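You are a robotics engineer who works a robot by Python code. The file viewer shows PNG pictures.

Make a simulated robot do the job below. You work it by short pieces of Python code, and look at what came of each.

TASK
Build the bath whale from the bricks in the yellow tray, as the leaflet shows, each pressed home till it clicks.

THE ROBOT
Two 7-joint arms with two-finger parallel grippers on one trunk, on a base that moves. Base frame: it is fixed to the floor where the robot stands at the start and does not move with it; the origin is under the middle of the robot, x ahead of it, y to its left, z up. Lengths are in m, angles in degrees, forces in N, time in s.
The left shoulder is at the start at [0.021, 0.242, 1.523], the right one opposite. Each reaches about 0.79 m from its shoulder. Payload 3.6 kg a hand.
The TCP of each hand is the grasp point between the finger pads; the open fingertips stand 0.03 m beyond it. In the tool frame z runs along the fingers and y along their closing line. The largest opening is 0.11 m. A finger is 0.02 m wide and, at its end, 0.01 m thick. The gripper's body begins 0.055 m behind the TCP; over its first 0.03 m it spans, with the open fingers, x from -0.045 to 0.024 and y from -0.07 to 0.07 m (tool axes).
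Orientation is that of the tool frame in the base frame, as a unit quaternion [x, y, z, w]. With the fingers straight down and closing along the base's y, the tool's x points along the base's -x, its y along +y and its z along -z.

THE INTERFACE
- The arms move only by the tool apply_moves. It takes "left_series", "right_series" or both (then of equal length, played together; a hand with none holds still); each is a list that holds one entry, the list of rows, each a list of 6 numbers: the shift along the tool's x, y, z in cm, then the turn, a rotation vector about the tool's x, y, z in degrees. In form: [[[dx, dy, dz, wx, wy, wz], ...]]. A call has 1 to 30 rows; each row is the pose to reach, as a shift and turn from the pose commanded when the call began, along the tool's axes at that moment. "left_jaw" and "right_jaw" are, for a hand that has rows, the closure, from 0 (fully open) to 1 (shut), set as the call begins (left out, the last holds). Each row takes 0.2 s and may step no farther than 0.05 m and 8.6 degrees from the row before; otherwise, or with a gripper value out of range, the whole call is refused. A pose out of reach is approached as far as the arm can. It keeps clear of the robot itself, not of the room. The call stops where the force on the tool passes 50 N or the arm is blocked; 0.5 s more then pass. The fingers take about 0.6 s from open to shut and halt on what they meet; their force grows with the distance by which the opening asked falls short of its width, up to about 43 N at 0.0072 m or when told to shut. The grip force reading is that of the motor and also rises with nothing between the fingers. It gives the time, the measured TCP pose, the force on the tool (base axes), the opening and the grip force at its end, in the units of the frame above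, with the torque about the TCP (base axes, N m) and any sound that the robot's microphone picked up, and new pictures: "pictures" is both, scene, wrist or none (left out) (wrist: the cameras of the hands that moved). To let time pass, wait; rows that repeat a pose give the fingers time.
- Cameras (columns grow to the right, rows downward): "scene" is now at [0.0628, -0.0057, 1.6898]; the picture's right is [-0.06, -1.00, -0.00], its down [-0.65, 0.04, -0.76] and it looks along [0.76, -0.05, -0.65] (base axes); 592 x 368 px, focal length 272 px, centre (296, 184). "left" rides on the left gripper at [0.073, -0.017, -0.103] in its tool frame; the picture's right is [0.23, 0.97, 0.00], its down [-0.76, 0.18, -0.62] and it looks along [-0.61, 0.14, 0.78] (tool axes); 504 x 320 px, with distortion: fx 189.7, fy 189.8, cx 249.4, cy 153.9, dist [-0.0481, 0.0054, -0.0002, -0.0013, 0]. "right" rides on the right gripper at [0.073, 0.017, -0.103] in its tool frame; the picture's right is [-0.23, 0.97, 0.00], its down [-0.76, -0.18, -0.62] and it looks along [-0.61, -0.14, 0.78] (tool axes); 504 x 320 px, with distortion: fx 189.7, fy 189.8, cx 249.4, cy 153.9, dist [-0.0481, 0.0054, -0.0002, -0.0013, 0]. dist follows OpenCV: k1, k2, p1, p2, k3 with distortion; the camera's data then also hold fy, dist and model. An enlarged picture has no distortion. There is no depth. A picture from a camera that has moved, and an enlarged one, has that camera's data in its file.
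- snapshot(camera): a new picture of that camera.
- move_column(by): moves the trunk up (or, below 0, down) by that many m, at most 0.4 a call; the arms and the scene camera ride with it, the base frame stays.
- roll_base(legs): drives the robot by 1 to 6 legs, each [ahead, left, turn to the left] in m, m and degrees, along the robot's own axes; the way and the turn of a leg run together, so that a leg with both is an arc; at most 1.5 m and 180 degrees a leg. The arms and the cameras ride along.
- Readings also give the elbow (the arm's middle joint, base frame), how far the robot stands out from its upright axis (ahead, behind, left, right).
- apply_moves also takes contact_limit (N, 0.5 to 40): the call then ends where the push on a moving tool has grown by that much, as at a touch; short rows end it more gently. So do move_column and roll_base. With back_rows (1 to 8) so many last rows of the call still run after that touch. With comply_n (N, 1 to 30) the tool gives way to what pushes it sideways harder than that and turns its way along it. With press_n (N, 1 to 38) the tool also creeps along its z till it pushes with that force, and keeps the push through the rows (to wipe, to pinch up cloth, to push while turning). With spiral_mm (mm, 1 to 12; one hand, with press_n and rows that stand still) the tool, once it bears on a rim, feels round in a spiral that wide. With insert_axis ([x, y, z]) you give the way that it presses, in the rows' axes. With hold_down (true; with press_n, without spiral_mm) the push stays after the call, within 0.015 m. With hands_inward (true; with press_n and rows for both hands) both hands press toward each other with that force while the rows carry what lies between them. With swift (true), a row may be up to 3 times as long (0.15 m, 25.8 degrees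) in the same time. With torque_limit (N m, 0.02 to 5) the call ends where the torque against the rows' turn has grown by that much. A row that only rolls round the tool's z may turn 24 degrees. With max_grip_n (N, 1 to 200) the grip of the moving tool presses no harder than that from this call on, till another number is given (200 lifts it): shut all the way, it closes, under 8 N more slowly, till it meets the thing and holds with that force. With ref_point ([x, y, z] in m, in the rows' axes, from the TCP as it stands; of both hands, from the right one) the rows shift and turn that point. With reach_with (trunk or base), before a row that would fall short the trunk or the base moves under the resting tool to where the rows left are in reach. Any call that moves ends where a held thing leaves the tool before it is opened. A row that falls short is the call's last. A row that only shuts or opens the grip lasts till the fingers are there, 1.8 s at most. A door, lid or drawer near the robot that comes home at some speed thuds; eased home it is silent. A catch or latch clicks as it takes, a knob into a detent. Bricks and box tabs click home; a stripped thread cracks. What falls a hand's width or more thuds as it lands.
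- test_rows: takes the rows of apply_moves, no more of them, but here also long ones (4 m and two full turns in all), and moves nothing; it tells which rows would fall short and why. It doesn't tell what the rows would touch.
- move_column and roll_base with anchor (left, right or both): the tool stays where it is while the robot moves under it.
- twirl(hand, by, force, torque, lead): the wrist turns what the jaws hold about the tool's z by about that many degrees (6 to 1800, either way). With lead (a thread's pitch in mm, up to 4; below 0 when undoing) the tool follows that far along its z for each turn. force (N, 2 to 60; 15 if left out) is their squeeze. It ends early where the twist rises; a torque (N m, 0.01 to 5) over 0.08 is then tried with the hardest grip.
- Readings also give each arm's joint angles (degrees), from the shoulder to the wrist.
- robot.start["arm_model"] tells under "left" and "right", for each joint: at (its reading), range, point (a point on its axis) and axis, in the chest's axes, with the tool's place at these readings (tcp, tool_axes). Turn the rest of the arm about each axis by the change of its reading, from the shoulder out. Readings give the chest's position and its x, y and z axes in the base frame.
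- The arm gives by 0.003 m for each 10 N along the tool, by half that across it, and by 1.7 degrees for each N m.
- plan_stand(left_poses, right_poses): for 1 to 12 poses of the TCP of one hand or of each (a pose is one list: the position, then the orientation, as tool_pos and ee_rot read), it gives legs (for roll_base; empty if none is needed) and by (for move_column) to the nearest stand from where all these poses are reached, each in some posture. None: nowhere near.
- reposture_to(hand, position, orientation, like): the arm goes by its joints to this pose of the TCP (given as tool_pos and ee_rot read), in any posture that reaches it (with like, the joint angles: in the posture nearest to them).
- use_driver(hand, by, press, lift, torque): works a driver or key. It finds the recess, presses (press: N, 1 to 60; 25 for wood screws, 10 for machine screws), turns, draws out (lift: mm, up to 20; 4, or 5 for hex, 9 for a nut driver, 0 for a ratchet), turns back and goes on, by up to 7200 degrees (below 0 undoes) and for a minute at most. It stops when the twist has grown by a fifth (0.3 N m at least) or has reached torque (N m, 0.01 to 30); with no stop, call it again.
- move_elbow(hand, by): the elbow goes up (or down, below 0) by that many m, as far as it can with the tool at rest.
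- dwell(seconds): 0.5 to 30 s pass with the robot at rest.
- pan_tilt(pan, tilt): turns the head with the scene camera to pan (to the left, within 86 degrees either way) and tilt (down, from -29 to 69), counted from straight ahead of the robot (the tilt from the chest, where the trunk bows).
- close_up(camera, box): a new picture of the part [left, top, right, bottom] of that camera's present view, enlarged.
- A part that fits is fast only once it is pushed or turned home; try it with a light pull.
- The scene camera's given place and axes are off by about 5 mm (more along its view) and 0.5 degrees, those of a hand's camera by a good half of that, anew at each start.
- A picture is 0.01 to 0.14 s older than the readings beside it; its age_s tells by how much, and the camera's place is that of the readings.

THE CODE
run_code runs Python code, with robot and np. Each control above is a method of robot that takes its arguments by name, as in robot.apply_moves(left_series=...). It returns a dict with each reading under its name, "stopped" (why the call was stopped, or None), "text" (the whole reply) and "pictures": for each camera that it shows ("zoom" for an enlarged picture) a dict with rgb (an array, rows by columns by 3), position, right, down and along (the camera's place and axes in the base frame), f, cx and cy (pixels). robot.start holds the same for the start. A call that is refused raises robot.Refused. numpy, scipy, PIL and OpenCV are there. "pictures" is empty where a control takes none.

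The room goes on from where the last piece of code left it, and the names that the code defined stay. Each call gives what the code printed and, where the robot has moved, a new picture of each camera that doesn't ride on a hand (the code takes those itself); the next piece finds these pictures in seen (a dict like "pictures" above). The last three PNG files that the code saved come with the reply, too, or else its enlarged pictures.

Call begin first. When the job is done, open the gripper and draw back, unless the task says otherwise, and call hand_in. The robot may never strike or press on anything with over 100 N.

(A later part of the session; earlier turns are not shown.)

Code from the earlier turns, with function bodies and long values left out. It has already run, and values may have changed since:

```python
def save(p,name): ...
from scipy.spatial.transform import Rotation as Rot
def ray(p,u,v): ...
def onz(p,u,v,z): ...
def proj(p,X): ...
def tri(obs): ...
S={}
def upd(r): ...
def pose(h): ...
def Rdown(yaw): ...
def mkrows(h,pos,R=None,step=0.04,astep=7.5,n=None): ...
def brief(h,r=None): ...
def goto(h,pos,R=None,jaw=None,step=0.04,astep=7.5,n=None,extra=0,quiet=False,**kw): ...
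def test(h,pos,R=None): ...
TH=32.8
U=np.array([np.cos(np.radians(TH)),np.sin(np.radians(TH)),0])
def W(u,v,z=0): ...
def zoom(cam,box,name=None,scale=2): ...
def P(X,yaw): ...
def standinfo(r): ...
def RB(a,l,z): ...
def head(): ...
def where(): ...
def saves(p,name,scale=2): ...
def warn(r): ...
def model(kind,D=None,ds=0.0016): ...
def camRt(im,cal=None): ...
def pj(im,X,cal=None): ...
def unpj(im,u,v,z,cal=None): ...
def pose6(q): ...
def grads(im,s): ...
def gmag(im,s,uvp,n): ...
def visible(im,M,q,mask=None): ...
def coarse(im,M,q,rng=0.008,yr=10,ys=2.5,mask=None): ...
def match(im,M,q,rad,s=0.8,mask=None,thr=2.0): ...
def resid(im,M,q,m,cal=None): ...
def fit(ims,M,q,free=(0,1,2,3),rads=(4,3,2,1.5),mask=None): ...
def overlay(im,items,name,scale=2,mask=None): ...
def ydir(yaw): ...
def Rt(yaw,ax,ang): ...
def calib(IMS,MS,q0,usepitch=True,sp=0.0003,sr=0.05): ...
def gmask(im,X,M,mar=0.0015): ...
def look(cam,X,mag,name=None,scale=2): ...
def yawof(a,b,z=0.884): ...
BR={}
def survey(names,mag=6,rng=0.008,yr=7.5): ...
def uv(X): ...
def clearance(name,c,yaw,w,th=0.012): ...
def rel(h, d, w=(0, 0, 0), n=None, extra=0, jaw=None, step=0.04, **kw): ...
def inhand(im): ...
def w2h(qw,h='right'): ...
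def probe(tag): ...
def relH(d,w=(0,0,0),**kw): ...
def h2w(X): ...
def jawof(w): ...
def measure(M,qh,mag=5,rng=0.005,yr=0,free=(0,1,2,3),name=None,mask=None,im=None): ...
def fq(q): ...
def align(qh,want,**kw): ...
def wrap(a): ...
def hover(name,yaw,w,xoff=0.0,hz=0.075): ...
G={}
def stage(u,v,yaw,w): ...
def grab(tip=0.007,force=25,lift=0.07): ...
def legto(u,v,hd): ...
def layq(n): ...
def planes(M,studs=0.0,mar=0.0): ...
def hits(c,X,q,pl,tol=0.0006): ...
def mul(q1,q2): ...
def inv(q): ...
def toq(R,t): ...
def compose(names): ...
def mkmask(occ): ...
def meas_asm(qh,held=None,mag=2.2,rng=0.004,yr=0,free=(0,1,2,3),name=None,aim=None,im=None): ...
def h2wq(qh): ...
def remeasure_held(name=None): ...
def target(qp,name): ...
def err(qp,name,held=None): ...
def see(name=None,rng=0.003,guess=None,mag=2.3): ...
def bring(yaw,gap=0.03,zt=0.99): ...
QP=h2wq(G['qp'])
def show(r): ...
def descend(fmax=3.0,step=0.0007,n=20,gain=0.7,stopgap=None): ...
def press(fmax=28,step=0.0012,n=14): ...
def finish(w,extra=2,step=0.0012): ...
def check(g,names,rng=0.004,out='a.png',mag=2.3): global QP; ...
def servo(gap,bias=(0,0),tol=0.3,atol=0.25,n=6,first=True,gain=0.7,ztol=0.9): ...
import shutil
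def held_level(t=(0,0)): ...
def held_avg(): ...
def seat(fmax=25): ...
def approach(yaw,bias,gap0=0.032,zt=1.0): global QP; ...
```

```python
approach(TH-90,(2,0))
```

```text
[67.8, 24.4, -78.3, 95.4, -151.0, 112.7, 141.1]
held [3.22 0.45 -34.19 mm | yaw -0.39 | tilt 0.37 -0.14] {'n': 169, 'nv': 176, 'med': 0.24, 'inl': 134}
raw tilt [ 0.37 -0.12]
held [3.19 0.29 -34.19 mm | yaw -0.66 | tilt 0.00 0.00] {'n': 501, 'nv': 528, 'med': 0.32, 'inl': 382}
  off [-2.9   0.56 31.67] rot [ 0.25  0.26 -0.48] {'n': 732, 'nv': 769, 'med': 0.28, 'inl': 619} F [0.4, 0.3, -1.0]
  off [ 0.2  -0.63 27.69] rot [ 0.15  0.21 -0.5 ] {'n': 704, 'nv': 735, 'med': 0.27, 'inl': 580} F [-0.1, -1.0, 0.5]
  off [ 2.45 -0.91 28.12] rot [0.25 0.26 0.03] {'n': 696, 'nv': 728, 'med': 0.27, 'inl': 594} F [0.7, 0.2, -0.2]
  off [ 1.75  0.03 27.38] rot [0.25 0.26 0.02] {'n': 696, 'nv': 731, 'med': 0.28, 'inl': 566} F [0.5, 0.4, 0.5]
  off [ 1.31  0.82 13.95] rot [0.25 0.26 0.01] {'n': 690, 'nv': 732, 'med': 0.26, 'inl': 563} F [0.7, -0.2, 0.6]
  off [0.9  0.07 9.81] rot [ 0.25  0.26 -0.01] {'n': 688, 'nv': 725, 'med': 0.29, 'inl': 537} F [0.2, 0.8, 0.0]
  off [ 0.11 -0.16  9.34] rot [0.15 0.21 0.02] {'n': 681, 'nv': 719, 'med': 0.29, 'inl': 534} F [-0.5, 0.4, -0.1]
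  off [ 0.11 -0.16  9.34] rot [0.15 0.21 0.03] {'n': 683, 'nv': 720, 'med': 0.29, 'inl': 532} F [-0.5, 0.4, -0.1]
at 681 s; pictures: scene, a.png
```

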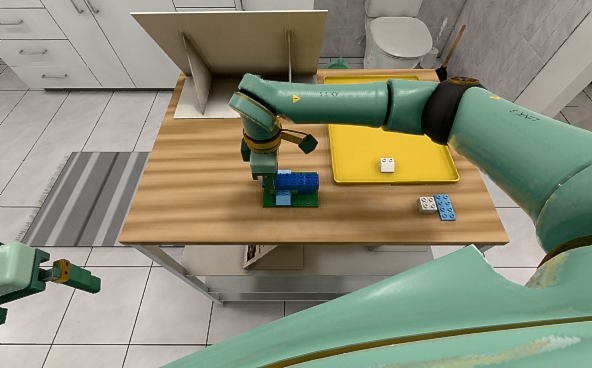

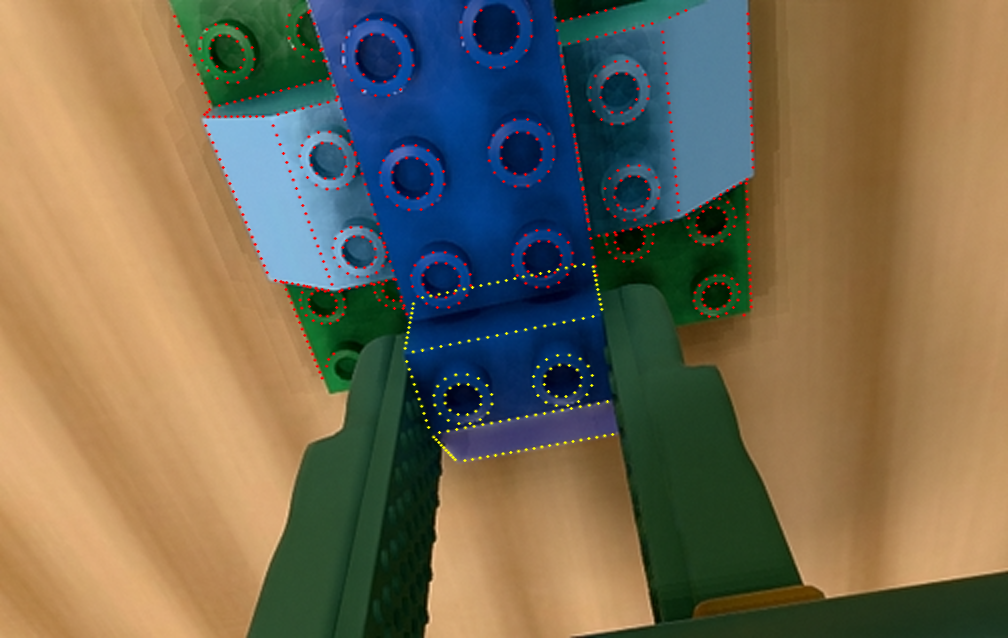

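```python
if seat(fmax=18): finish(0.044,extra=2,step=0.001)
```

```text
off [ 0.25 -0.57  8.92] rot [ 0.15  0.21 -0.  ] {'n': 654, 'nv': 695, 'med': 0.26, 'inl': 522} F [0.1, -0.4, -0.7]
  off [ 0.2  -0.26  6.99] rot [ 0.15  0.21 -0.06] {'n': 663, 'nv': 703, 'med': 0.26, 'inl': 520} F [-0.1, 0.3, -0.3]
  off [ 0.25 -0.15  7.06] rot [ 0.15  0.21 -0.05] {'n': 673, 'nv': 713, 'med': 0.27, 'inl': 528} F [-1.2, 0.3, -0.5]
  off [0.65 0.12 5.7 ] rot [ 0.15  0.21 -0.06] {'n': 702, 'nv': 739, 'med': 0.27, 'inl': 546} F [0.0, 0.5, -0.4]
  off [0.55 0.15 5.68] rot [ 0.15  0.21 -0.06] {'n': 697, 'nv': 733, 'med': 0.28, 'inl': 541} F [1.1, 0.4, -0.4]
  off [-0.03 -0.4   5.14] rot [ 0.1   0.05 -0.11] {'n': 658, 'nv': 686, 'med': 0.28, 'inl': 523} F [0.3, -1.1, 0.6]
  off [ 0.23 -0.2   4.01] rot [ 0.15  0.21 -0.28] {'n': 679, 'nv': 713, 'med': 0.28, 'inl': 529} F [0.5, -0.1, 0.3]
  off [0.35 0.02 3.54] rot [ 0.15  0.21 -0.04] {'n': 688, 'nv': 722, 'med': 0.29, 'inl': 535} F [0.1, 0.6, 0.2]
  off [ 0.34 -0.03  3.17] rot [ 0.15  0.21 -0.29] {'n': 699, 'nv': 730, 'med': 0.28, 'inl': 539} F [0.1, 0.5, 1.1]
  off [ 0.31 -0.01  3.1 ] rot [-0.01  0.26 -0.33] {'n': 701, 'nv': 726, 'med': 0.26, 'inl': 570} F [-0.5, 0.0, 1.2]
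  off [0.3  0.02 2.71] rot [ 0.2   0.11 -0.24] {'n': 679, 'nv': 713, 'med': 0.28, 'inl': 542} F [0.4, -1.8, 3.1]
  off [0.26 0.01 1.84] rot [ 0.2   0.11 -0.27] {'n': 662, 'nv': 704, 'med': 0.29, 'inl': 518} F [0.6, -1.3, 4.2]
  off [0.32 0.02 0.85] rot [ 0.05  0.16 -0.37] {'n': 680, 'nv': 714, 'med': 0.28, 'inl': 540} F [-1.3, -0.6, 3.6]
   >> ['heard: click']
  off [ 0.31 -0.01 -0.11] rot [ 0.15  0.21 -0.38] {'n': 687, 'nv': 715, 'med': 0.28, 'inl': 527} F [0.0, 1.3, 4.9]
  off [ 0.31 -0.01 -0.12] rot [ 0.15  0.21 -0.37] {'n': 685, 'nv': 714, 'med': 0.28, 'inl': 522} F [0.0, 1.3, 4.9]
clicked True [-0.01, 0.07, 0.02]
  off [ 0.33 -0.03 -0.14] rot [ 0.05  0.16 -0.4 ] {'n': 688, 'nv': 715, 'med': 0.29, 'inl': 526} F [0.4, 0.6, 9.2]
  off [ 0.32 -0.02 -0.17] rot [-0.01  0.26 -0.39] {'n': 679, 'nv': 715, 'med': 0.29, 'inl': 533} F [-0.2, 2.0, 10.5]
  off [ 0.31 -0.02 -0.02] rot [-0.05  0.1  -0.39] {'n': 679, 'nv': 711, 'med': 0.3, 'inl': 554} F [0.4, 1.8, 3.6]
right pos [ 0.975  -0.0394  0.9201] z [-0.0026  0.0037 -1.    ] yaw -56.97 F [0.6, -0.3, -0.7] w 0.0443 gf 0.1 stop None
asm [-43.84 0.70 -103.73 mm | yaw -0.23 | tilt 0.06 -0.10] {'n': 1334, 'nv': 1389, 'med': 0.28, 'inl': 1117}
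plate [0.4736 0.4693 0.8608] -90.0
blueslope seat error [0.17 0.08 0.13 mm | yaw -0.14 | tilt -0.00 -0.00] {'n': 162, 'nv': 162, 'med': 0.23, 'inl': 138}
at 697 s; pictures: scene, a.png
```

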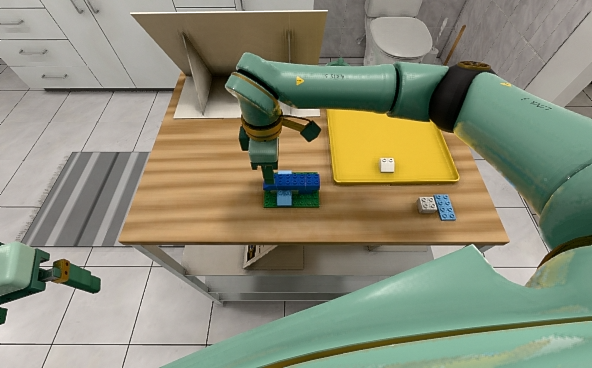

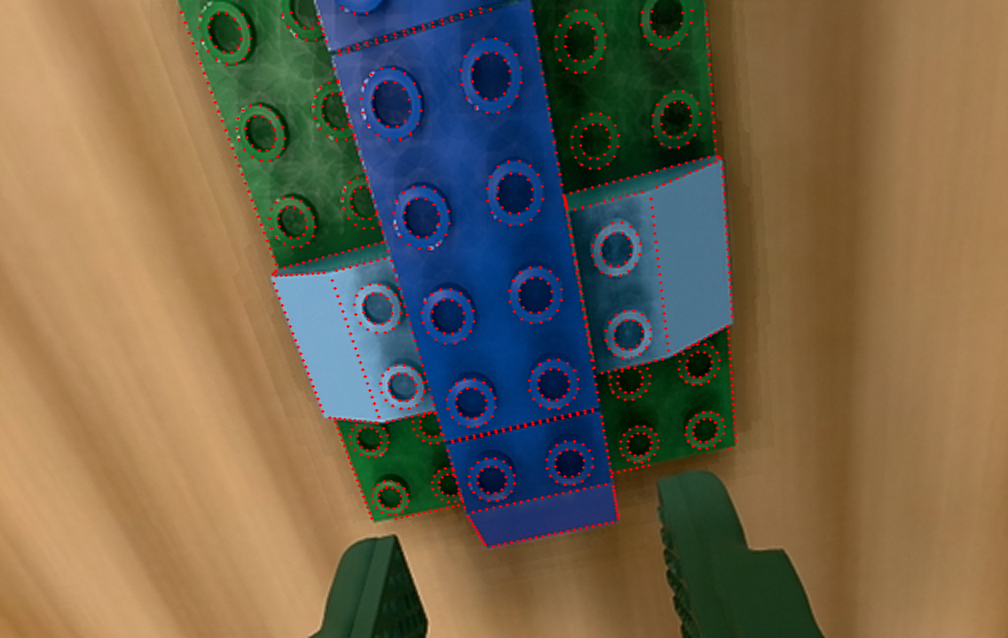

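```python
relH([0,0,0.04])
goto('right',W(0.48,0.28,1.02),Rdown(TH),quiet=True); print(S['right_joint angles'])
look('scene',QP[:3]+[0,0,0.02],7,'b.png')
goto('right',W(0.52,0.13,1.0),Rdown(TH+90),quiet=True); print(S['right_joint angles'])
hover('tail',TH+90,0.076,xoff=0.002)
qh=G['qh']; want=G['want']
relH([qh[0]-want[0],qh[1],qh[2]+0.040],step=0.01,extra=2)
g=want.copy(); g[2]=-0.040; g[4:]=w2h(BR['tail']['q'])[4:]
qh,info,im=measure(G['M'],g,mag=2.7,rng=0.003); print(fq(qh),info)
relH([qh[0]-want[0],qh[1]-0.0003,0],extra=1)
r=relH([0,0,-0.014],step=0.001,contact_limit=2.5); brief('right')
g[2]=-0.029
qh,info,im=measure(G['M'],g,mag=2.7,rng=0.003,name='a.png'); print(fq(qh),info)
```

```text
[84.2, 69.8, -91.0, 125.7, -130.4, 100.4, 45.2]
[79.5, 100.3, -93.0, 131.1, -126.1, 88.9, -64.4]
[2.13 1.37 -76.00 mm | yaw -89.81 | tilt -0.01 0.26] {'n': 390, 'nv': 390, 'med': 0.16, 'inl': 390}
[2.01 0.00 -74.18 mm | yaw -89.83 | tilt 0.01 -0.26] {'n': 390, 'nv': 390, 'med': 0.15, 'inl': 388}
[1.84 -1.07 -40.04 mm | yaw -89.81 | tilt 0.01 -0.26] {'n': 385, 'nv': 390, 'med': 0.17, 'inl': 375}
   !! ["stopped in row 11 (right hand): the force on the tool changed by as much as was asked; the commanded pose now lies on the row's line, as far along as the tool got"]
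right pos [0.8073 0.3165 0.8893] z [-0.0027 -0.0008 -1.    ] yaw 122.46 F [0.5, 0.6, 1.7] w 0.0762 gf 0.3 stop stopped in row 11 (right hand): the force on the tool changed by as much as was asked; the commanded pose now lies on the row's line, as far along as the tool got
[2.27 1.89 -29.25 mm | yaw -89.88 | tilt 0.01 -0.26] {'n': 389, 'nv': 390, 'med': 0.16, 'inl': 375}
at 710 s; pictures: scene, b.png, a.png
```

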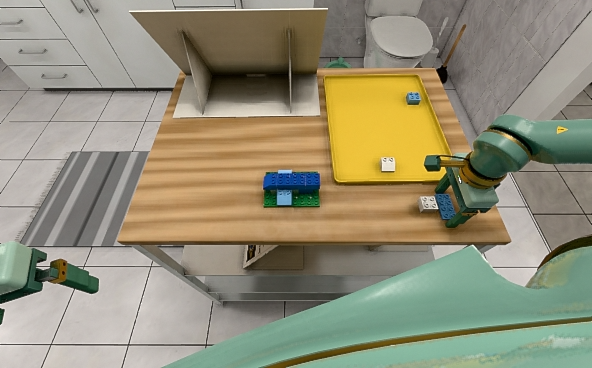

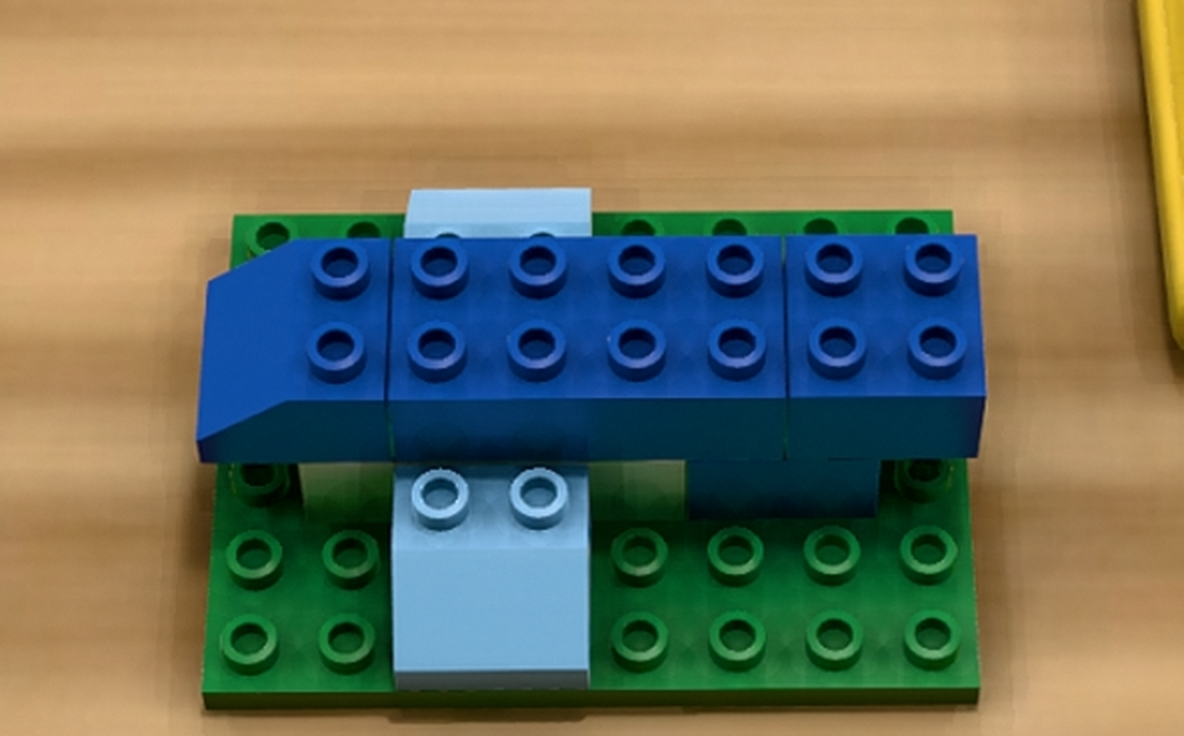

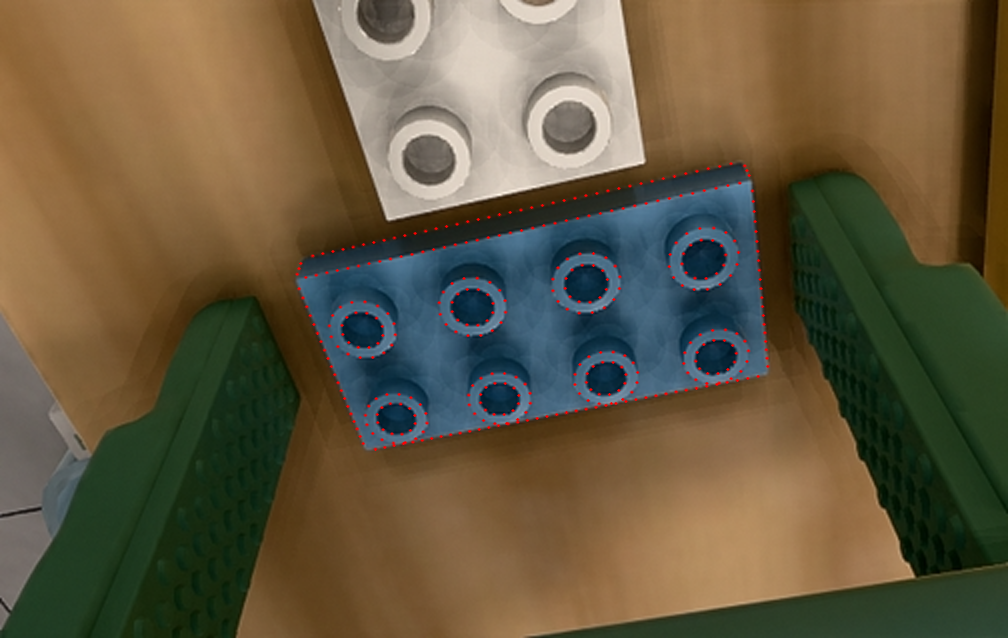

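```python
relH([0,0.0012,0.0009],extra=2)
qh,info,im=measure(G['M'],qh,mag=2.7,rng=0.003); print(fq(qh),info,S['right_ft_force'])
r=relH([0,0,0],n=1,extra=5,jaw=1,max_grip_n=200); brief('right')
relH([0,0,0.025],step=0.006); relH([0,0,0.05],step=0.02,extra=1); brief('right')
qh2,info,im=measure(G['M'],qh,mag=2.7,rng=0.003,free=(0,1,2,3,4,5),name='a.png'); print(fq(qh2),info); G['held']=qh2
```

```text
[2.28 0.58 -30.88 mm | yaw -89.81 | tilt 0.01 -0.26] {'n': 389, 'nv': 390, 'med': 0.18, 'inl': 373} [-0.8, -0.5, -0.3]
right pos [0.8052 0.314  0.8918] z [-0.0064 -0.0034 -1.    ] yaw 122.87 F [-1.1, 0.4, 1.1] w 0.0627 gf 42.4 stop None
right pos [0.8053 0.314  0.9671] z [-0.0064 -0.0034 -1.    ] yaw 122.87 F [0.3, 0.4, -0.1] w 0.0627 gf 42.4 stop None
[2.34 0.26 -30.88 mm | yaw -90.05 | tilt -0.12 -0.44] {'n': 368, 'nv': 374, 'med': 0.22, 'inl': 317}
at 715 s; pictures: scene, a.png
```

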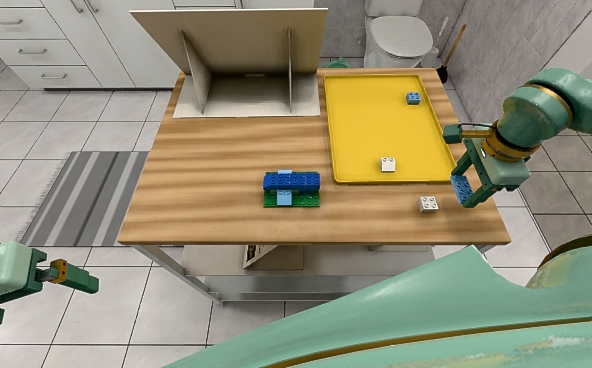

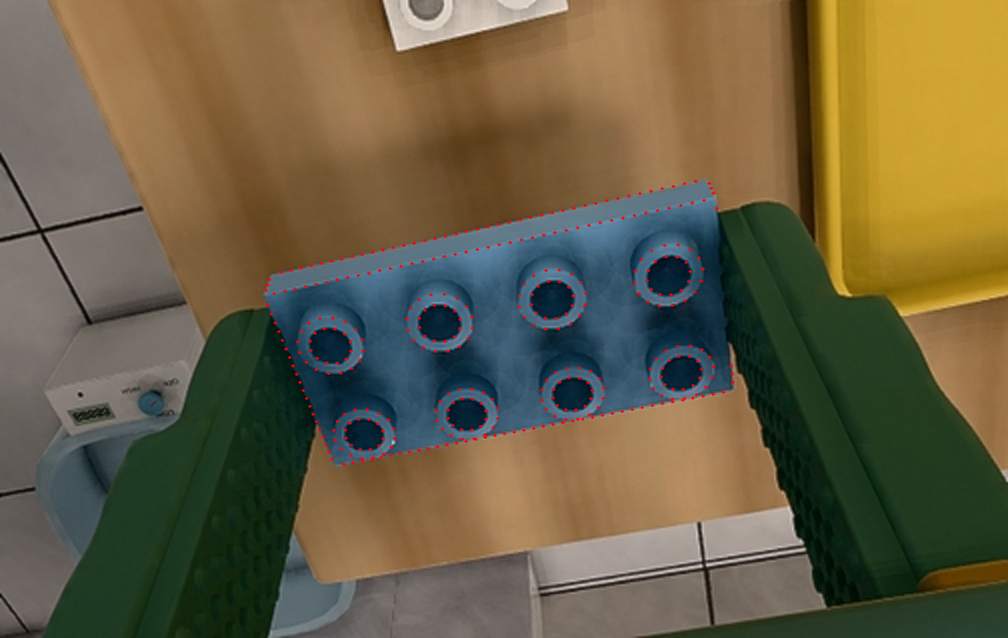

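```python
approach(TH+90,(0,0),gap0=0.028)
```

```text
[78.3, 41.6, -90.3, 110.5, -137.0, 101.1, -31.7]
held [2.33 0.27 -30.82 mm | yaw -90.03 | tilt -0.19 -0.30] {'n': 362, 'nv': 374, 'med': 0.22, 'inl': 337}
raw tilt [-0.19 -0.3 ]
held [2.34 0.30 -30.83 mm | yaw -89.88 | tilt 0.00 0.00] {'n': 1087, 'nv': 1122, 'med': 0.21, 'inl': 975}
  off [-2.98  0.32 27.84] rot [0.   0.   0.03] {'n': 675, 'nv': 691, 'med': 0.27, 'inl': 578} F [-1.0, 0.6, 2.1]
  off [-0.49  0.25 24.32] rot [0.   0.   0.01] {'n': 682, 'nv': 697, 'med': 0.27, 'inl': 580} F [-0.3, -0.5, 0.8]
  off [ 0.11 -0.92 13.47] rot [0. 0. 0.] {'n': 611, 'nv': 625, 'med': 0.29, 'inl': 525} F [0.0, 0.3, 0.4]
  off [-0.1  -0.56 14.07] rot [ 0.    0.   -0.01] {'n': 577, 'nv': 593, 'med': 0.27, 'inl': 490} F [-0.6, -0.4, -0.8]
  off [-0.77  0.53  9.21] rot [0.   0.   0.01] {'n': 587, 'nv': 615, 'med': 0.26, 'inl': 504} F [-0.1, -0.1, -0.5]
  off [ 0.03 -0.17  8.64] rot [0.   0.   0.02] {'n': 618, 'nv': 638, 'med': 0.27, 'inl': 525} F [-0.8, 0.3, -0.5]
  off [ 0.04 -0.18  8.62] rot [0.   0.   0.02] {'n': 615, 'nv': 638, 'med': 0.28, 'inl': 521} F [-0.8, 0.3, -0.5]
at 725 s; pictures: scene, a.png
```

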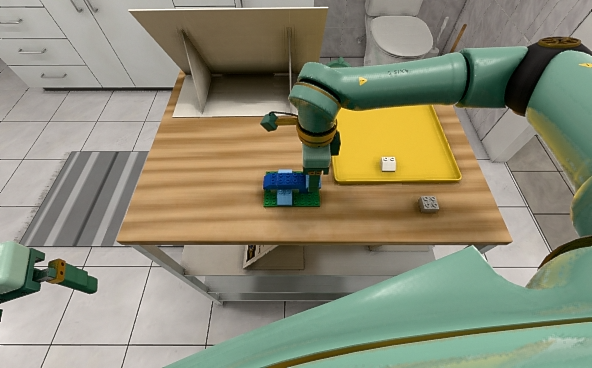

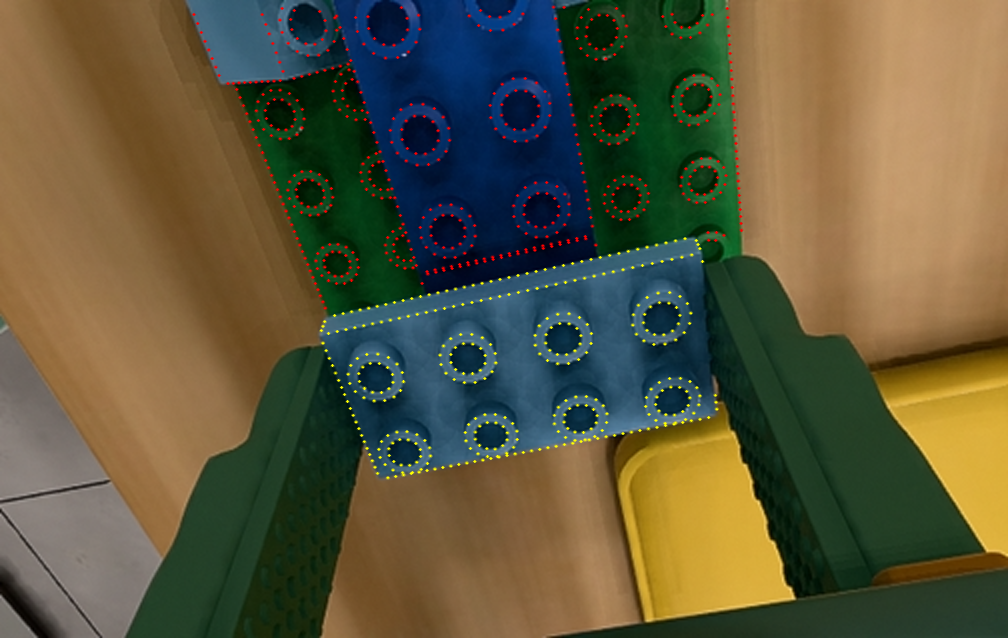

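```python
d,w=descend(n=24)
if np.abs(d[:2]).max()<0.55 and d[2]<4.1:
    r=press(fmax=14,step=0.0009,n=16); print(S['right_ft_torque']); remeasure_held()
see('a.png',guess=G['qp']);
```

```text
off [-0.22 -0.46  7.72] rot [ 0.16 -0.05  0.04] {'n': 613, 'nv': 631, 'med': 0.25, 'inl': 534} F [-0.8, 0.0, -0.1]
  off [-0.5   0.19  7.09] rot [0.   0.   0.02] {'n': 610, 'nv': 635, 'med': 0.3, 'inl': 518} F [0.8, -0.8, -0.1]
  off [-0.72 -0.53  6.66] rot [0.   0.   0.02] {'n': 607, 'nv': 635, 'med': 0.3, 'inl': 515} F [0.1, 0.9, -1.0]
  off [ 0.13 -0.2   5.12] rot [ 0.    0.   -0.01] {'n': 593, 'nv': 625, 'med': 0.28, 'inl': 497} F [0.1, 0.0, -0.5]
  off [-0.03  0.1   4.63] rot [0. 0. 0.] {'n': 612, 'nv': 636, 'med': 0.3, 'inl': 520} F [-0.2, -0.1, 0.1]
  off [-0.03  0.09  4.61] rot [0.   0.   0.01] {'n': 615, 'nv': 636, 'med': 0.3, 'inl': 516} F [-0.6, 0.4, 0.4]
  off [0.2  0.04 3.55] rot [ 0.16 -0.05  0.23] {'n': 595, 'nv': 620, 'med': 0.28, 'inl': 530} F [-0.4, -0.3, 1.9]
  off [0.21 0.06 3.56] rot [ 0.16 -0.05  0.25] {'n': 592, 'nv': 620, 'med': 0.27, 'inl': 528} F [-0.5, 0.2, 1.3]
  off [0.21 0.05 3.55] rot [ 0.16 -0.05  0.24] {'n': 598, 'nv': 620, 'med': 0.28, 'inl': 522} F [-0.7, -0.5, 1.3]
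  off [0.21 0.12 3.3 ] rot [0.  0.  0.2] {'n': 600, 'nv': 620, 'med': 0.3, 'inl': 508} F [-0.5, 0.4, 2.5]
  off [0.08 0.15 3.21] rot [-0.05 -0.16  0.19] {'n': 568, 'nv': 588, 'med': 0.27, 'inl': 485} F [-1.1, 2.2, 5.4]
  off [0.08 0.16 3.2 ] rot [-0.05 -0.16  0.2 ] {'n': 570, 'nv': 588, 'med': 0.27, 'inl': 482} F [-0.9, 1.7, 5.5]
  off [0.09 0.11 2.96] rot [ 0.11 -0.2   0.21] {'n': 560, 'nv': 573, 'med': 0.27, 'inl': 501} F [-0.6, 0.7, 8.4]
  off [0.13 0.06 2.75] rot [-0.05 -0.16  0.17] {'n': 551, 'nv': 567, 'med': 0.27, 'inl': 484} F [-1.8, 0.7, 10.0]
  off [0.13 0.06 2.74] rot [-0.05 -0.16  0.17] {'n': 549, 'nv': 567, 'med': 0.26, 'inl': 489} F [-2.0, 1.2, 9.7]
  off [0.15 0.04 0.67] rot [-0.3  -0.16  0.13] {'n': 567, 'nv': 586, 'med': 0.28, 'inl': 498} F [-1.0, 1.6, 11.0]
   >> ['heard: click']
  off [0.13 0.04 0.05] rot [-0.2  -0.11  0.19] {'n': 555, 'nv': 566, 'med': 0.25, 'inl': 493} F [1.0, 0.0, 11.5]
[0.02, 0.01, 0.0]
held [2.31 0.29 -30.74 mm | yaw -89.96 | tilt 0.33 -0.17] {'n': 367, 'nv': 374, 'med': 0.22, 'inl': 307}
  off [0.13 0.04 0.05] rot [-0.2  -0.11  0.18] {'n': 553, 'nv': 566, 'med': 0.26, 'inl': 487} F [1.0, 0.0, 11.5]
at 738 s; pictures: scene, a.png
```

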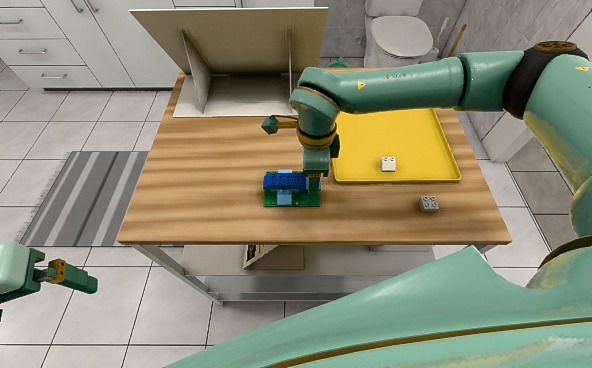

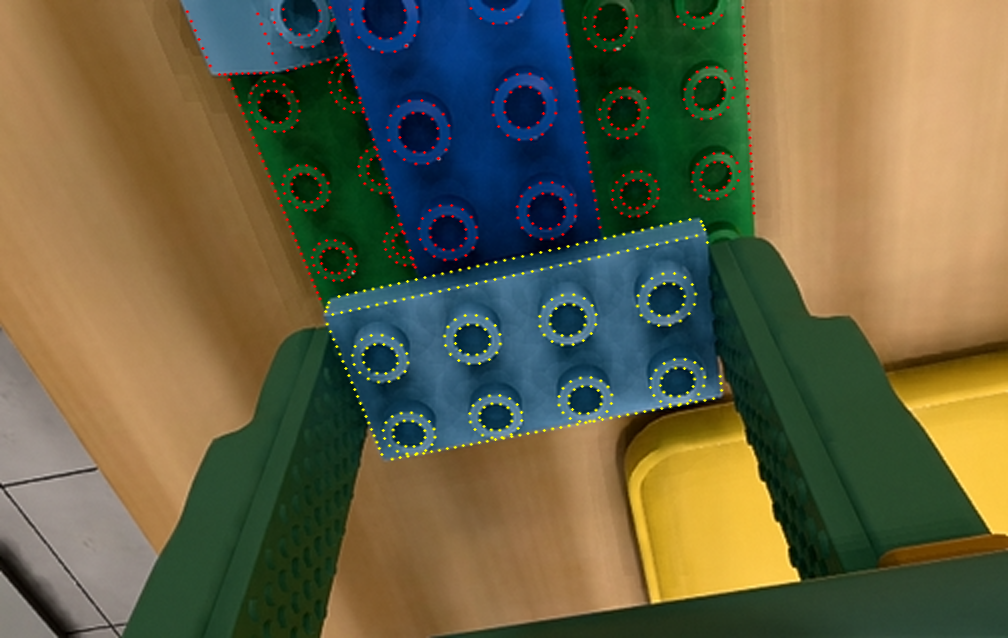

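```python
finish(0.078,extra=1,step=0.0008); shutil.copy('a.png','b.png')
relH([0,0,0.03])
goto('right',W(0.52,0.2,1.02),Rdown(TH+90),quiet=True)
hover('white22',TH+90,0.044)
grab(tip=0.0075,force=200)
```

```text
off [0.12 0.06 0.07] rot [-0.26 -0.01  0.16] {'n': 548, 'nv': 567, 'med': 0.26, 'inl': 464} F [1.4, 0.8, 13.0]
  off [0.12 0.05 0.07] rot [-0.2  -0.11  0.17] {'n': 554, 'nv': 567, 'med': 0.26, 'inl': 486} F [1.7, -0.1, 5.4]
right pos [0.9256 0.0373 0.9365] z [ 0.0011  0.0062 -1.    ] yaw 122.77 F [-0.3, 0.2, -0.2] w 0.0785 gf 0.1 stop None
asm [-45.87 1.32 -118.00 mm | yaw -179.99 | tilt -0.25 -0.26] {'n': 1402, 'nv': 1480, 'med': 0.27, 'inl': 1160}
plate [0.4725 0.4685 0.8612] -90.02
tail seat error [-0.11 -0.18 0.50 mm | yaw 0.22 | tilt -0.00 -0.00] {'n': 388, 'nv': 390, 'med': 0.22, 'inl': 363}
[2.95 1.09 -76.44 mm | yaw -89.83 | tilt 0.01 -0.26] {'n': 230, 'nv': 232, 'med': 0.18, 'inl': 228}
[0.26 -1.60 -74.92 mm | yaw -89.83 | tilt -0.09 -0.31] {'n': 232, 'nv': 232, 'med': 0.19, 'inl': 222}
[0.31 -0.41 -75.69 mm | yaw -90.35 | tilt -0.01 0.26] {'n': 231, 'nv': 232, 'med': 0.18, 'inl': 230}
over [0.05 -0.41 -54.69 mm | yaw -90.31 | tilt -0.01 0.26] {'n': 224, 'nv': 232, 'med': 0.17, 'inl': 214}
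down [0.09 1.08 -36.72 mm | yaw -90.32 | tilt -0.01 0.26] {'n': 221, 'nv': 232, 'med': 0.22, 'inl': 196}
right pos [0.8229 0.2806 0.8975] z [ 0.0029  0.0053 -1.    ] yaw 122.77 F [-0.6, -1.5, 1.6] w 0.0301 gf 42.2 stop None
held [-0.55 0.42 -36.87 mm | yaw -90.23 | tilt 0.01 0.36] {'n': 199, 'nv': 215, 'med': 0.19, 'inl': 156} 0.0301
at 756 s; pictures: scene, b.png, a.png
```

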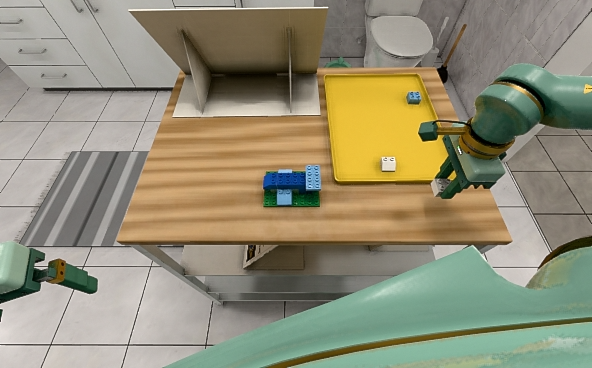

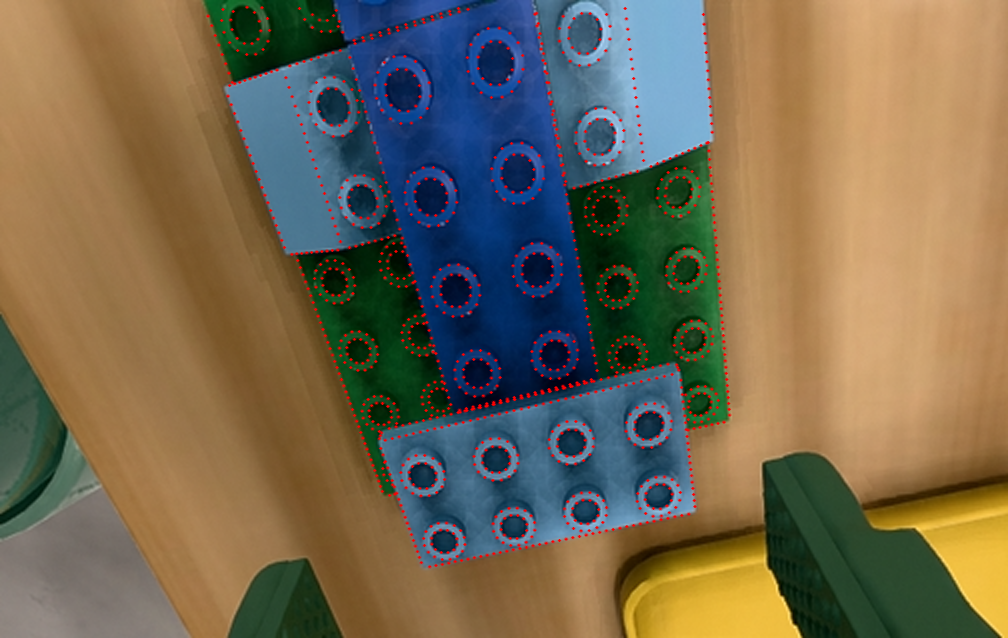

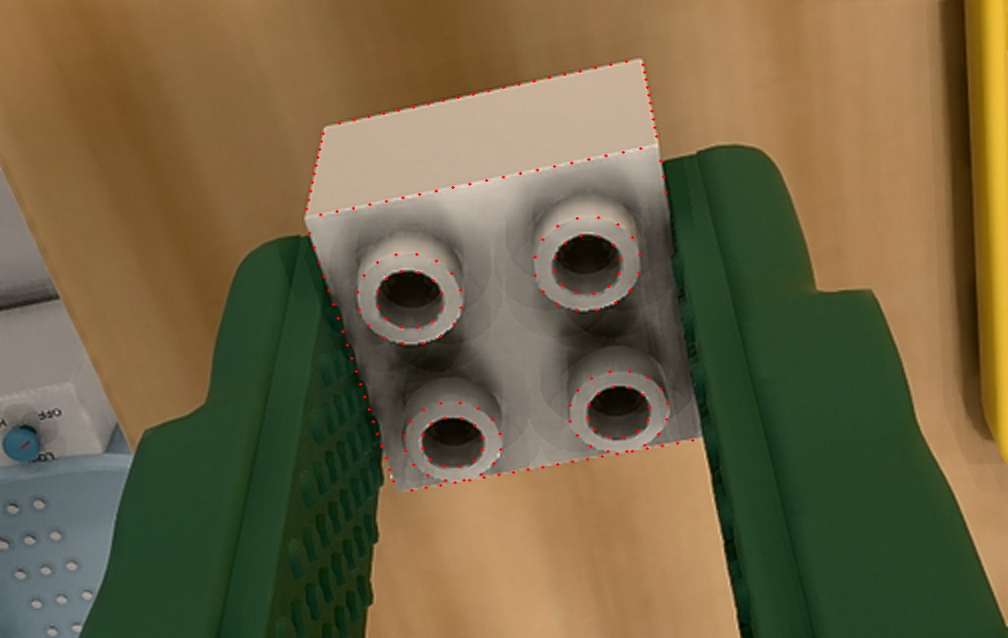

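```python
approach(TH+90,(0,0),gap0=0.028)
```

```text
[81.8, 32.1, -91.9, 103.8, -134.3, 100.9, -28.7]
held [-0.63 0.42 -36.88 mm | yaw -90.26 | tilt -0.27 0.29] {'n': 199, 'nv': 215, 'med': 0.21, 'inl': 189}
raw tilt [-0.27  0.29]
held [-0.55 0.30 -36.90 mm | yaw -90.37 | tilt 0.00 0.00] {'n': 603, 'nv': 645, 'med': 0.23, 'inl': 517}
  off [ 3.28  0.1  27.42] rot [ 0.05  0.16 -0.26] {'n': 981, 'nv': 1014, 'med': 0.26, 'inl': 813} F [-0.1, 0.6, 0.1]
  off [-0.94  1.07 24.8 ] rot [ 0.05  0.16 -0.24] {'n': 940, 'nv': 962, 'med': 0.24, 'inl': 815} F [0.2, -0.8, -0.3]
  off [-0.04  0.3  24.5 ] rot [ 0.05  0.16 -0.28] {'n': 914, 'nv': 946, 'med': 0.24, 'inl': 771} F [-0.7, 0.5, 0.7]
  off [-0.93  0.21 14.05] rot [-0.11  0.2   0.22] {'n': 924, 'nv': 956, 'med': 0.27, 'inl': 743} F [-0.3, 0.1, 0.5]
  off [-0.17  0.38 14.72] rot [-0.11  0.2   0.24] {'n': 903, 'nv': 937, 'med': 0.27, 'inl': 732} F [0.1, -0.3, -0.1]
  off [-0.05  0.1   8.99] rot [-0.21  0.15 -0.31] {'n': 905, 'nv': 941, 'med': 0.27, 'inl': 717} F [0.0, -0.4, 0.4]
  off [-0.05  0.1   9.  ] rot [-0.21  0.15 -0.31] {'n': 906, 'nv': 941, 'med': 0.26, 'inl': 719} F [0.0, -0.4, 0.4]
at 765 s; pictures: scene, a.png
```

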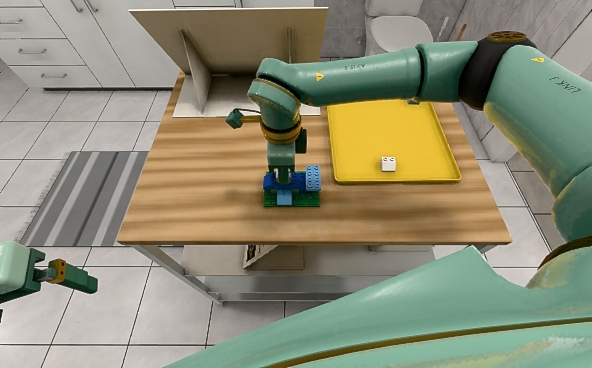

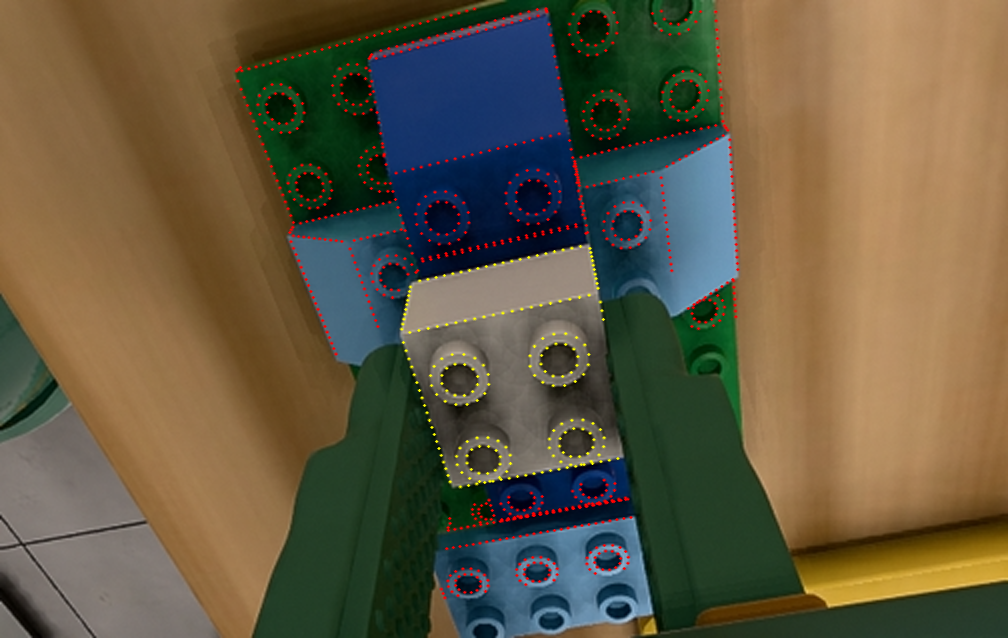

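```python
if seat(fmax=22): finish(0.046,extra=2)
```

```text
off [ 0.57 -0.2   8.05] rot [-0.21  0.15 -0.31] {'n': 921, 'nv': 955, 'med': 0.26, 'inl': 723} F [-0.1, -0.2, 0.3]
  off [ 0.52 -0.18  8.13] rot [-0.21  0.15 -0.3 ] {'n': 920, 'nv': 955, 'med': 0.26, 'inl': 728} F [-0.4, -0.2, 0.1]
  off [0.26 0.15 7.66] rot [-0.21  0.15 -0.3 ] {'n': 919, 'nv': 953, 'med': 0.29, 'inl': 721} F [0.1, -0.3, -0.5]
  off [0.08 0.5  7.18] rot [-0.21  0.15 -0.28] {'n': 920, 'nv': 961, 'med': 0.29, 'inl': 726} F [0.4, -0.4, -0.7]
  off [-0.16  0.82  5.62] rot [-0.21  0.15 -0.29] {'n': 926, 'nv': 967, 'med': 0.27, 'inl': 710} F [-0.7, -0.5, -0.2]
  off [-0.42 -0.14  4.95] rot [-0.21  0.15 -0.29] {'n': 905, 'nv': 941, 'med': 0.27, 'inl': 705} F [0.0, -0.2, -0.2]
  off [-0.65 -0.88  4.5 ] rot [-0.21  0.15 -0.27] {'n': 872, 'nv': 914, 'med': 0.26, 'inl': 690} F [-0.1, 0.4, 0.5]
  off [0.32 0.08 3.63] rot [-0.21  0.15 -0.27] {'n': 893, 'nv': 932, 'med': 0.27, 'inl': 706} F [0.4, 0.8, 1.2]
  off [0.3  0.04 3.42] rot [-0.05  0.1  -0.24] {'n': 904, 'nv': 936, 'med': 0.28, 'inl': 715} F [-0.4, -0.2, 1.4]
  off [0.29 0.06 3.34] rot [-0.16  0.05 -0.24] {'n': 900, 'nv': 935, 'med': 0.27, 'inl': 701} F [-0.1, 0.7, 1.3]
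  off [0.28 0.07 3.09] rot [-0.16  0.05 -0.23] {'n': 891, 'nv': 934, 'med': 0.28, 'inl': 695} F [-1.0, 0.5, 3.2]
  off [0.29 0.07 3.07] rot [-0.16  0.05 -0.24] {'n': 897, 'nv': 934, 'med': 0.29, 'inl': 707} F [0.2, 1.9, 3.8]
  off [0.31 0.03 2.74] rot [ 0.09  0.31 -0.2 ] {'n': 867, 'nv': 918, 'med': 0.27, 'inl': 703} F [-0.2, -0.1, 7.7]
  off [0.35 0.04 2.44] rot [ 0.14  0.47 -0.22] {'n': 867, 'nv': 903, 'med': 0.26, 'inl': 714} F [0.0, 0.0, 9.3]
  off [0.3  0.02 1.26] rot [ 0.19  0.37 -0.19] {'n': 828, 'nv': 851, 'med': 0.26, 'inl': 674} F [-1.1, 0.1, 8.5]
  off [0.28 0.02 0.29] rot [ 0.15  0.21 -0.24] {'n': 831, 'nv': 862, 'med': 0.27, 'inl': 675} F [-1.7, 0.2, 7.0]
   >> ['heard: click']
  off [0.27 0.08 0.03] rot [-0.05  0.1  -0.22] {'n': 829, 'nv': 860, 'med': 0.27, 'inl': 674} F [-2.7, 0.2, 10.5]
  off [0.27 0.08 0.03] rot [-0.05  0.1  -0.22] {'n': 829, 'nv': 860, 'med': 0.28, 'inl': 666} F [-2.7, 0.2, 10.5]
clicked True [0.08, 0.05, 0.0]
  off [ 0.27  0.05 -0.01] rot [ 0.    0.   -0.21] {'n': 838, 'nv': 868, 'med': 0.28, 'inl': 684} F [-3.6, 1.6, 15.8]
  off [ 0.26  0.01 -0.03] rot [ 0.    0.   -0.22] {'n': 840, 'nv': 865, 'med': 0.28, 'inl': 664} F [-3.9, 1.8, 16.8]
  off [ 0.26  0.05 -0.06] rot [-0.1  -0.05 -0.2 ] {'n': 837, 'nv': 865, 'med': 0.29, 'inl': 671} F [-2.0, 1.0, 7.7]
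right pos [ 0.9602 -0.0156  0.9424] z [ 0.001   0.0018 -1.    ] yaw 122.87 F [-0.5, 0.6, 0.9] w 0.0465 gf 0.1 stop None
asm [12.99 1.36 -124.00 mm | yaw 179.84 | tilt 0.00 0.00] {'n': 1741, 'nv': 1865, 'med': 0.24, 'inl': 1512}
plate [0.4729 0.4709 0.8612] -90.19
white22 seat error [-0.15 0.00 0.14 mm | yaw -0.10 | tilt 0.00 0.00] {'n': 219, 'nv': 232, 'med': 0.18, 'inl': 199}
at 785 s; pictures: scene, a.png
```

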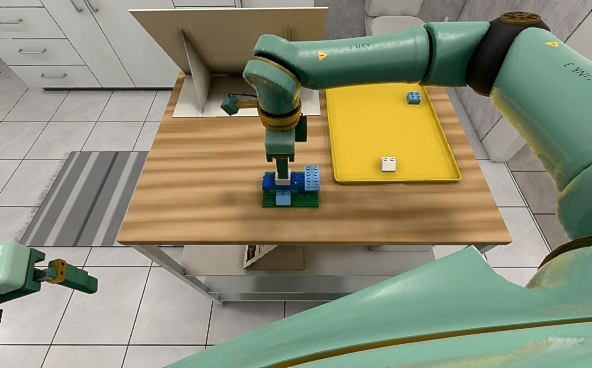

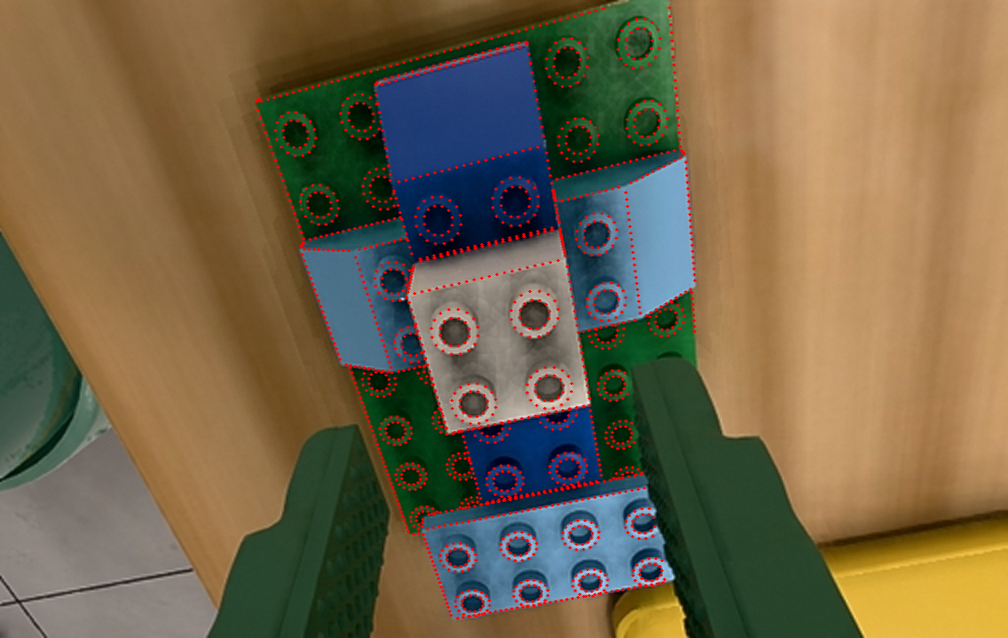

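```python
relH([0,0,0.06])
goto('right',W(0.50,0.40,1.06),Rdown(TH+130),jaw=0.0)
R=Rdown(TH+165)*Rot.from_euler('y',-30,degrees=True); print(R.apply([0,0,1])@U,R.apply([0,0,1])[2])
C=QP[:3]+[0,0,0.03]; Xs=C-R.apply([0,0,0.135]); Xs[2]=max(Xs[2],0.97); Xs=Xs+0.045*U; print(uv(Xs))
t=robot.test_rows(right_series=[mkrows('right',Xs,R)])['text']; print(t)
if 'every row' in t:
    r=goto('right',Xs,R,step=0.02,extra=2); warn(r); print(S['right_joint angles'])
    im=look('right',C,3.2,'a.png')
```

```text
right pos [0.9364 0.0695 1.0577] z [ 0.  0. -1.] yaw 162.64 F [0.0, 0.1, -0.3] w 0.1097 gf 0.0 stop None
-0.4829629131445341 -0.8660254037844387
[0.5831 0.4884 1.0081]
every row is in reach
right pos [1.0507 0.0404 1.0104] z [-0.4798 -0.155  -0.8636] yaw -162.27 F [-0.8, 0.0, 0.1] w 0.1097 gf 0.1 stop None
[103.0, 8.0, -116.2, 127.4, -149.2, 113.8, -60.7]
at 790 s; pictures: scene, a.png
```

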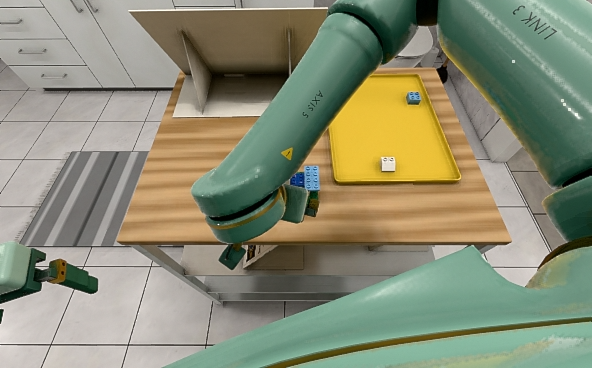

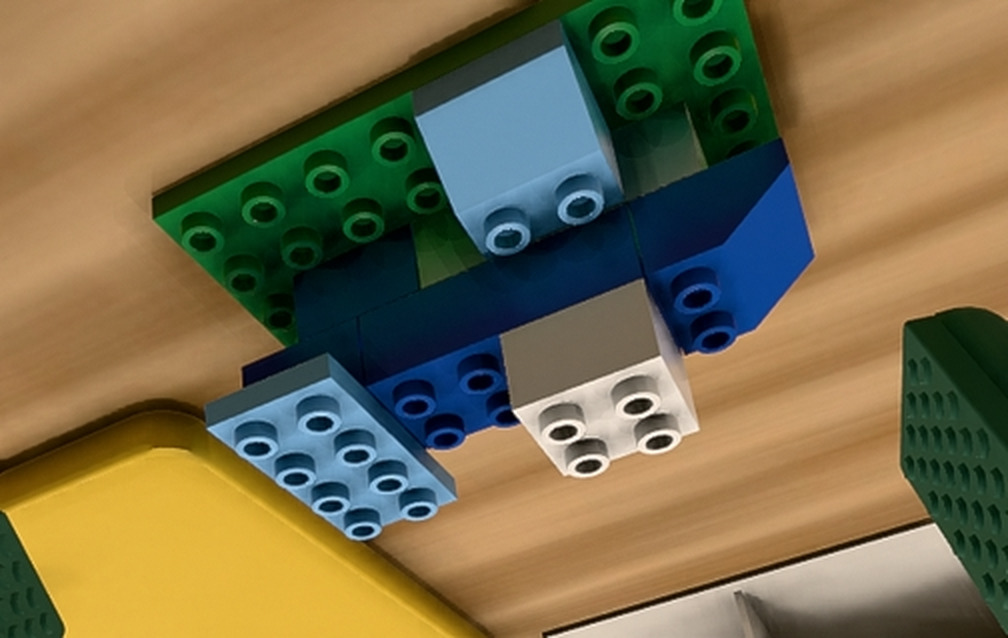

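```python
r=goto('right',W(0.52,0.38,1.10),Rdown(TH+120),step=0.025); warn(r)
r=goto('right',W(0.60,0.05,1.14),Rdown(TH+110),step=0.03,extra=1); warn(r)
r=upd(robot.dwell(seconds=2)); show(r)
im=look('scene',QP[:3]+[0,0,0.025],7,'a.png')
print(S['left_grip_width'],S['right_grip_width'],uv(S['left_tool_pos']),uv(S['right_tool_pos']))
ps=robot.snapshot(camera='scene')['pictures']['scene']
print('spares',uv(onz(ps,413,96,0.885)),uv(onz(ps,388,161,0.885)),'were',uv(BR['lb22']['q']),uv(BR['white12']['q']))
```

```text
right pos [0.9437 0.0991 1.0985] z [ 0.0043  0.0092 -0.9999] yaw 152.82 F [0.1, 0.1, -0.6] w 0.1097 gf 0.1 stop None
right pos [0.8924 0.2401 1.1162] z [ 0.0055  0.0047 -1.    ] yaw 148.42 F [-0.7, 0.5, 0.3] w 0.1097 gf 0.2 stop None
   !! ['right hand out of reach, approached as far as the arm can: row 6 (row 6: joint 4 at its end (1 is at the shoulder); short by 0.019 m and 1.0 degrees)']
0.1099 0.1097 [0.7426 0.803  1.0334] [0.5546 0.2348 1.1161]
spares [0.1842 0.1274 0.885 ] [0.4143 0.24   0.885 ] were [0.1724 0.117  0.8654] [0.4008 0.2357 0.8654]
at 795 s; pictures: scene, a.png
```

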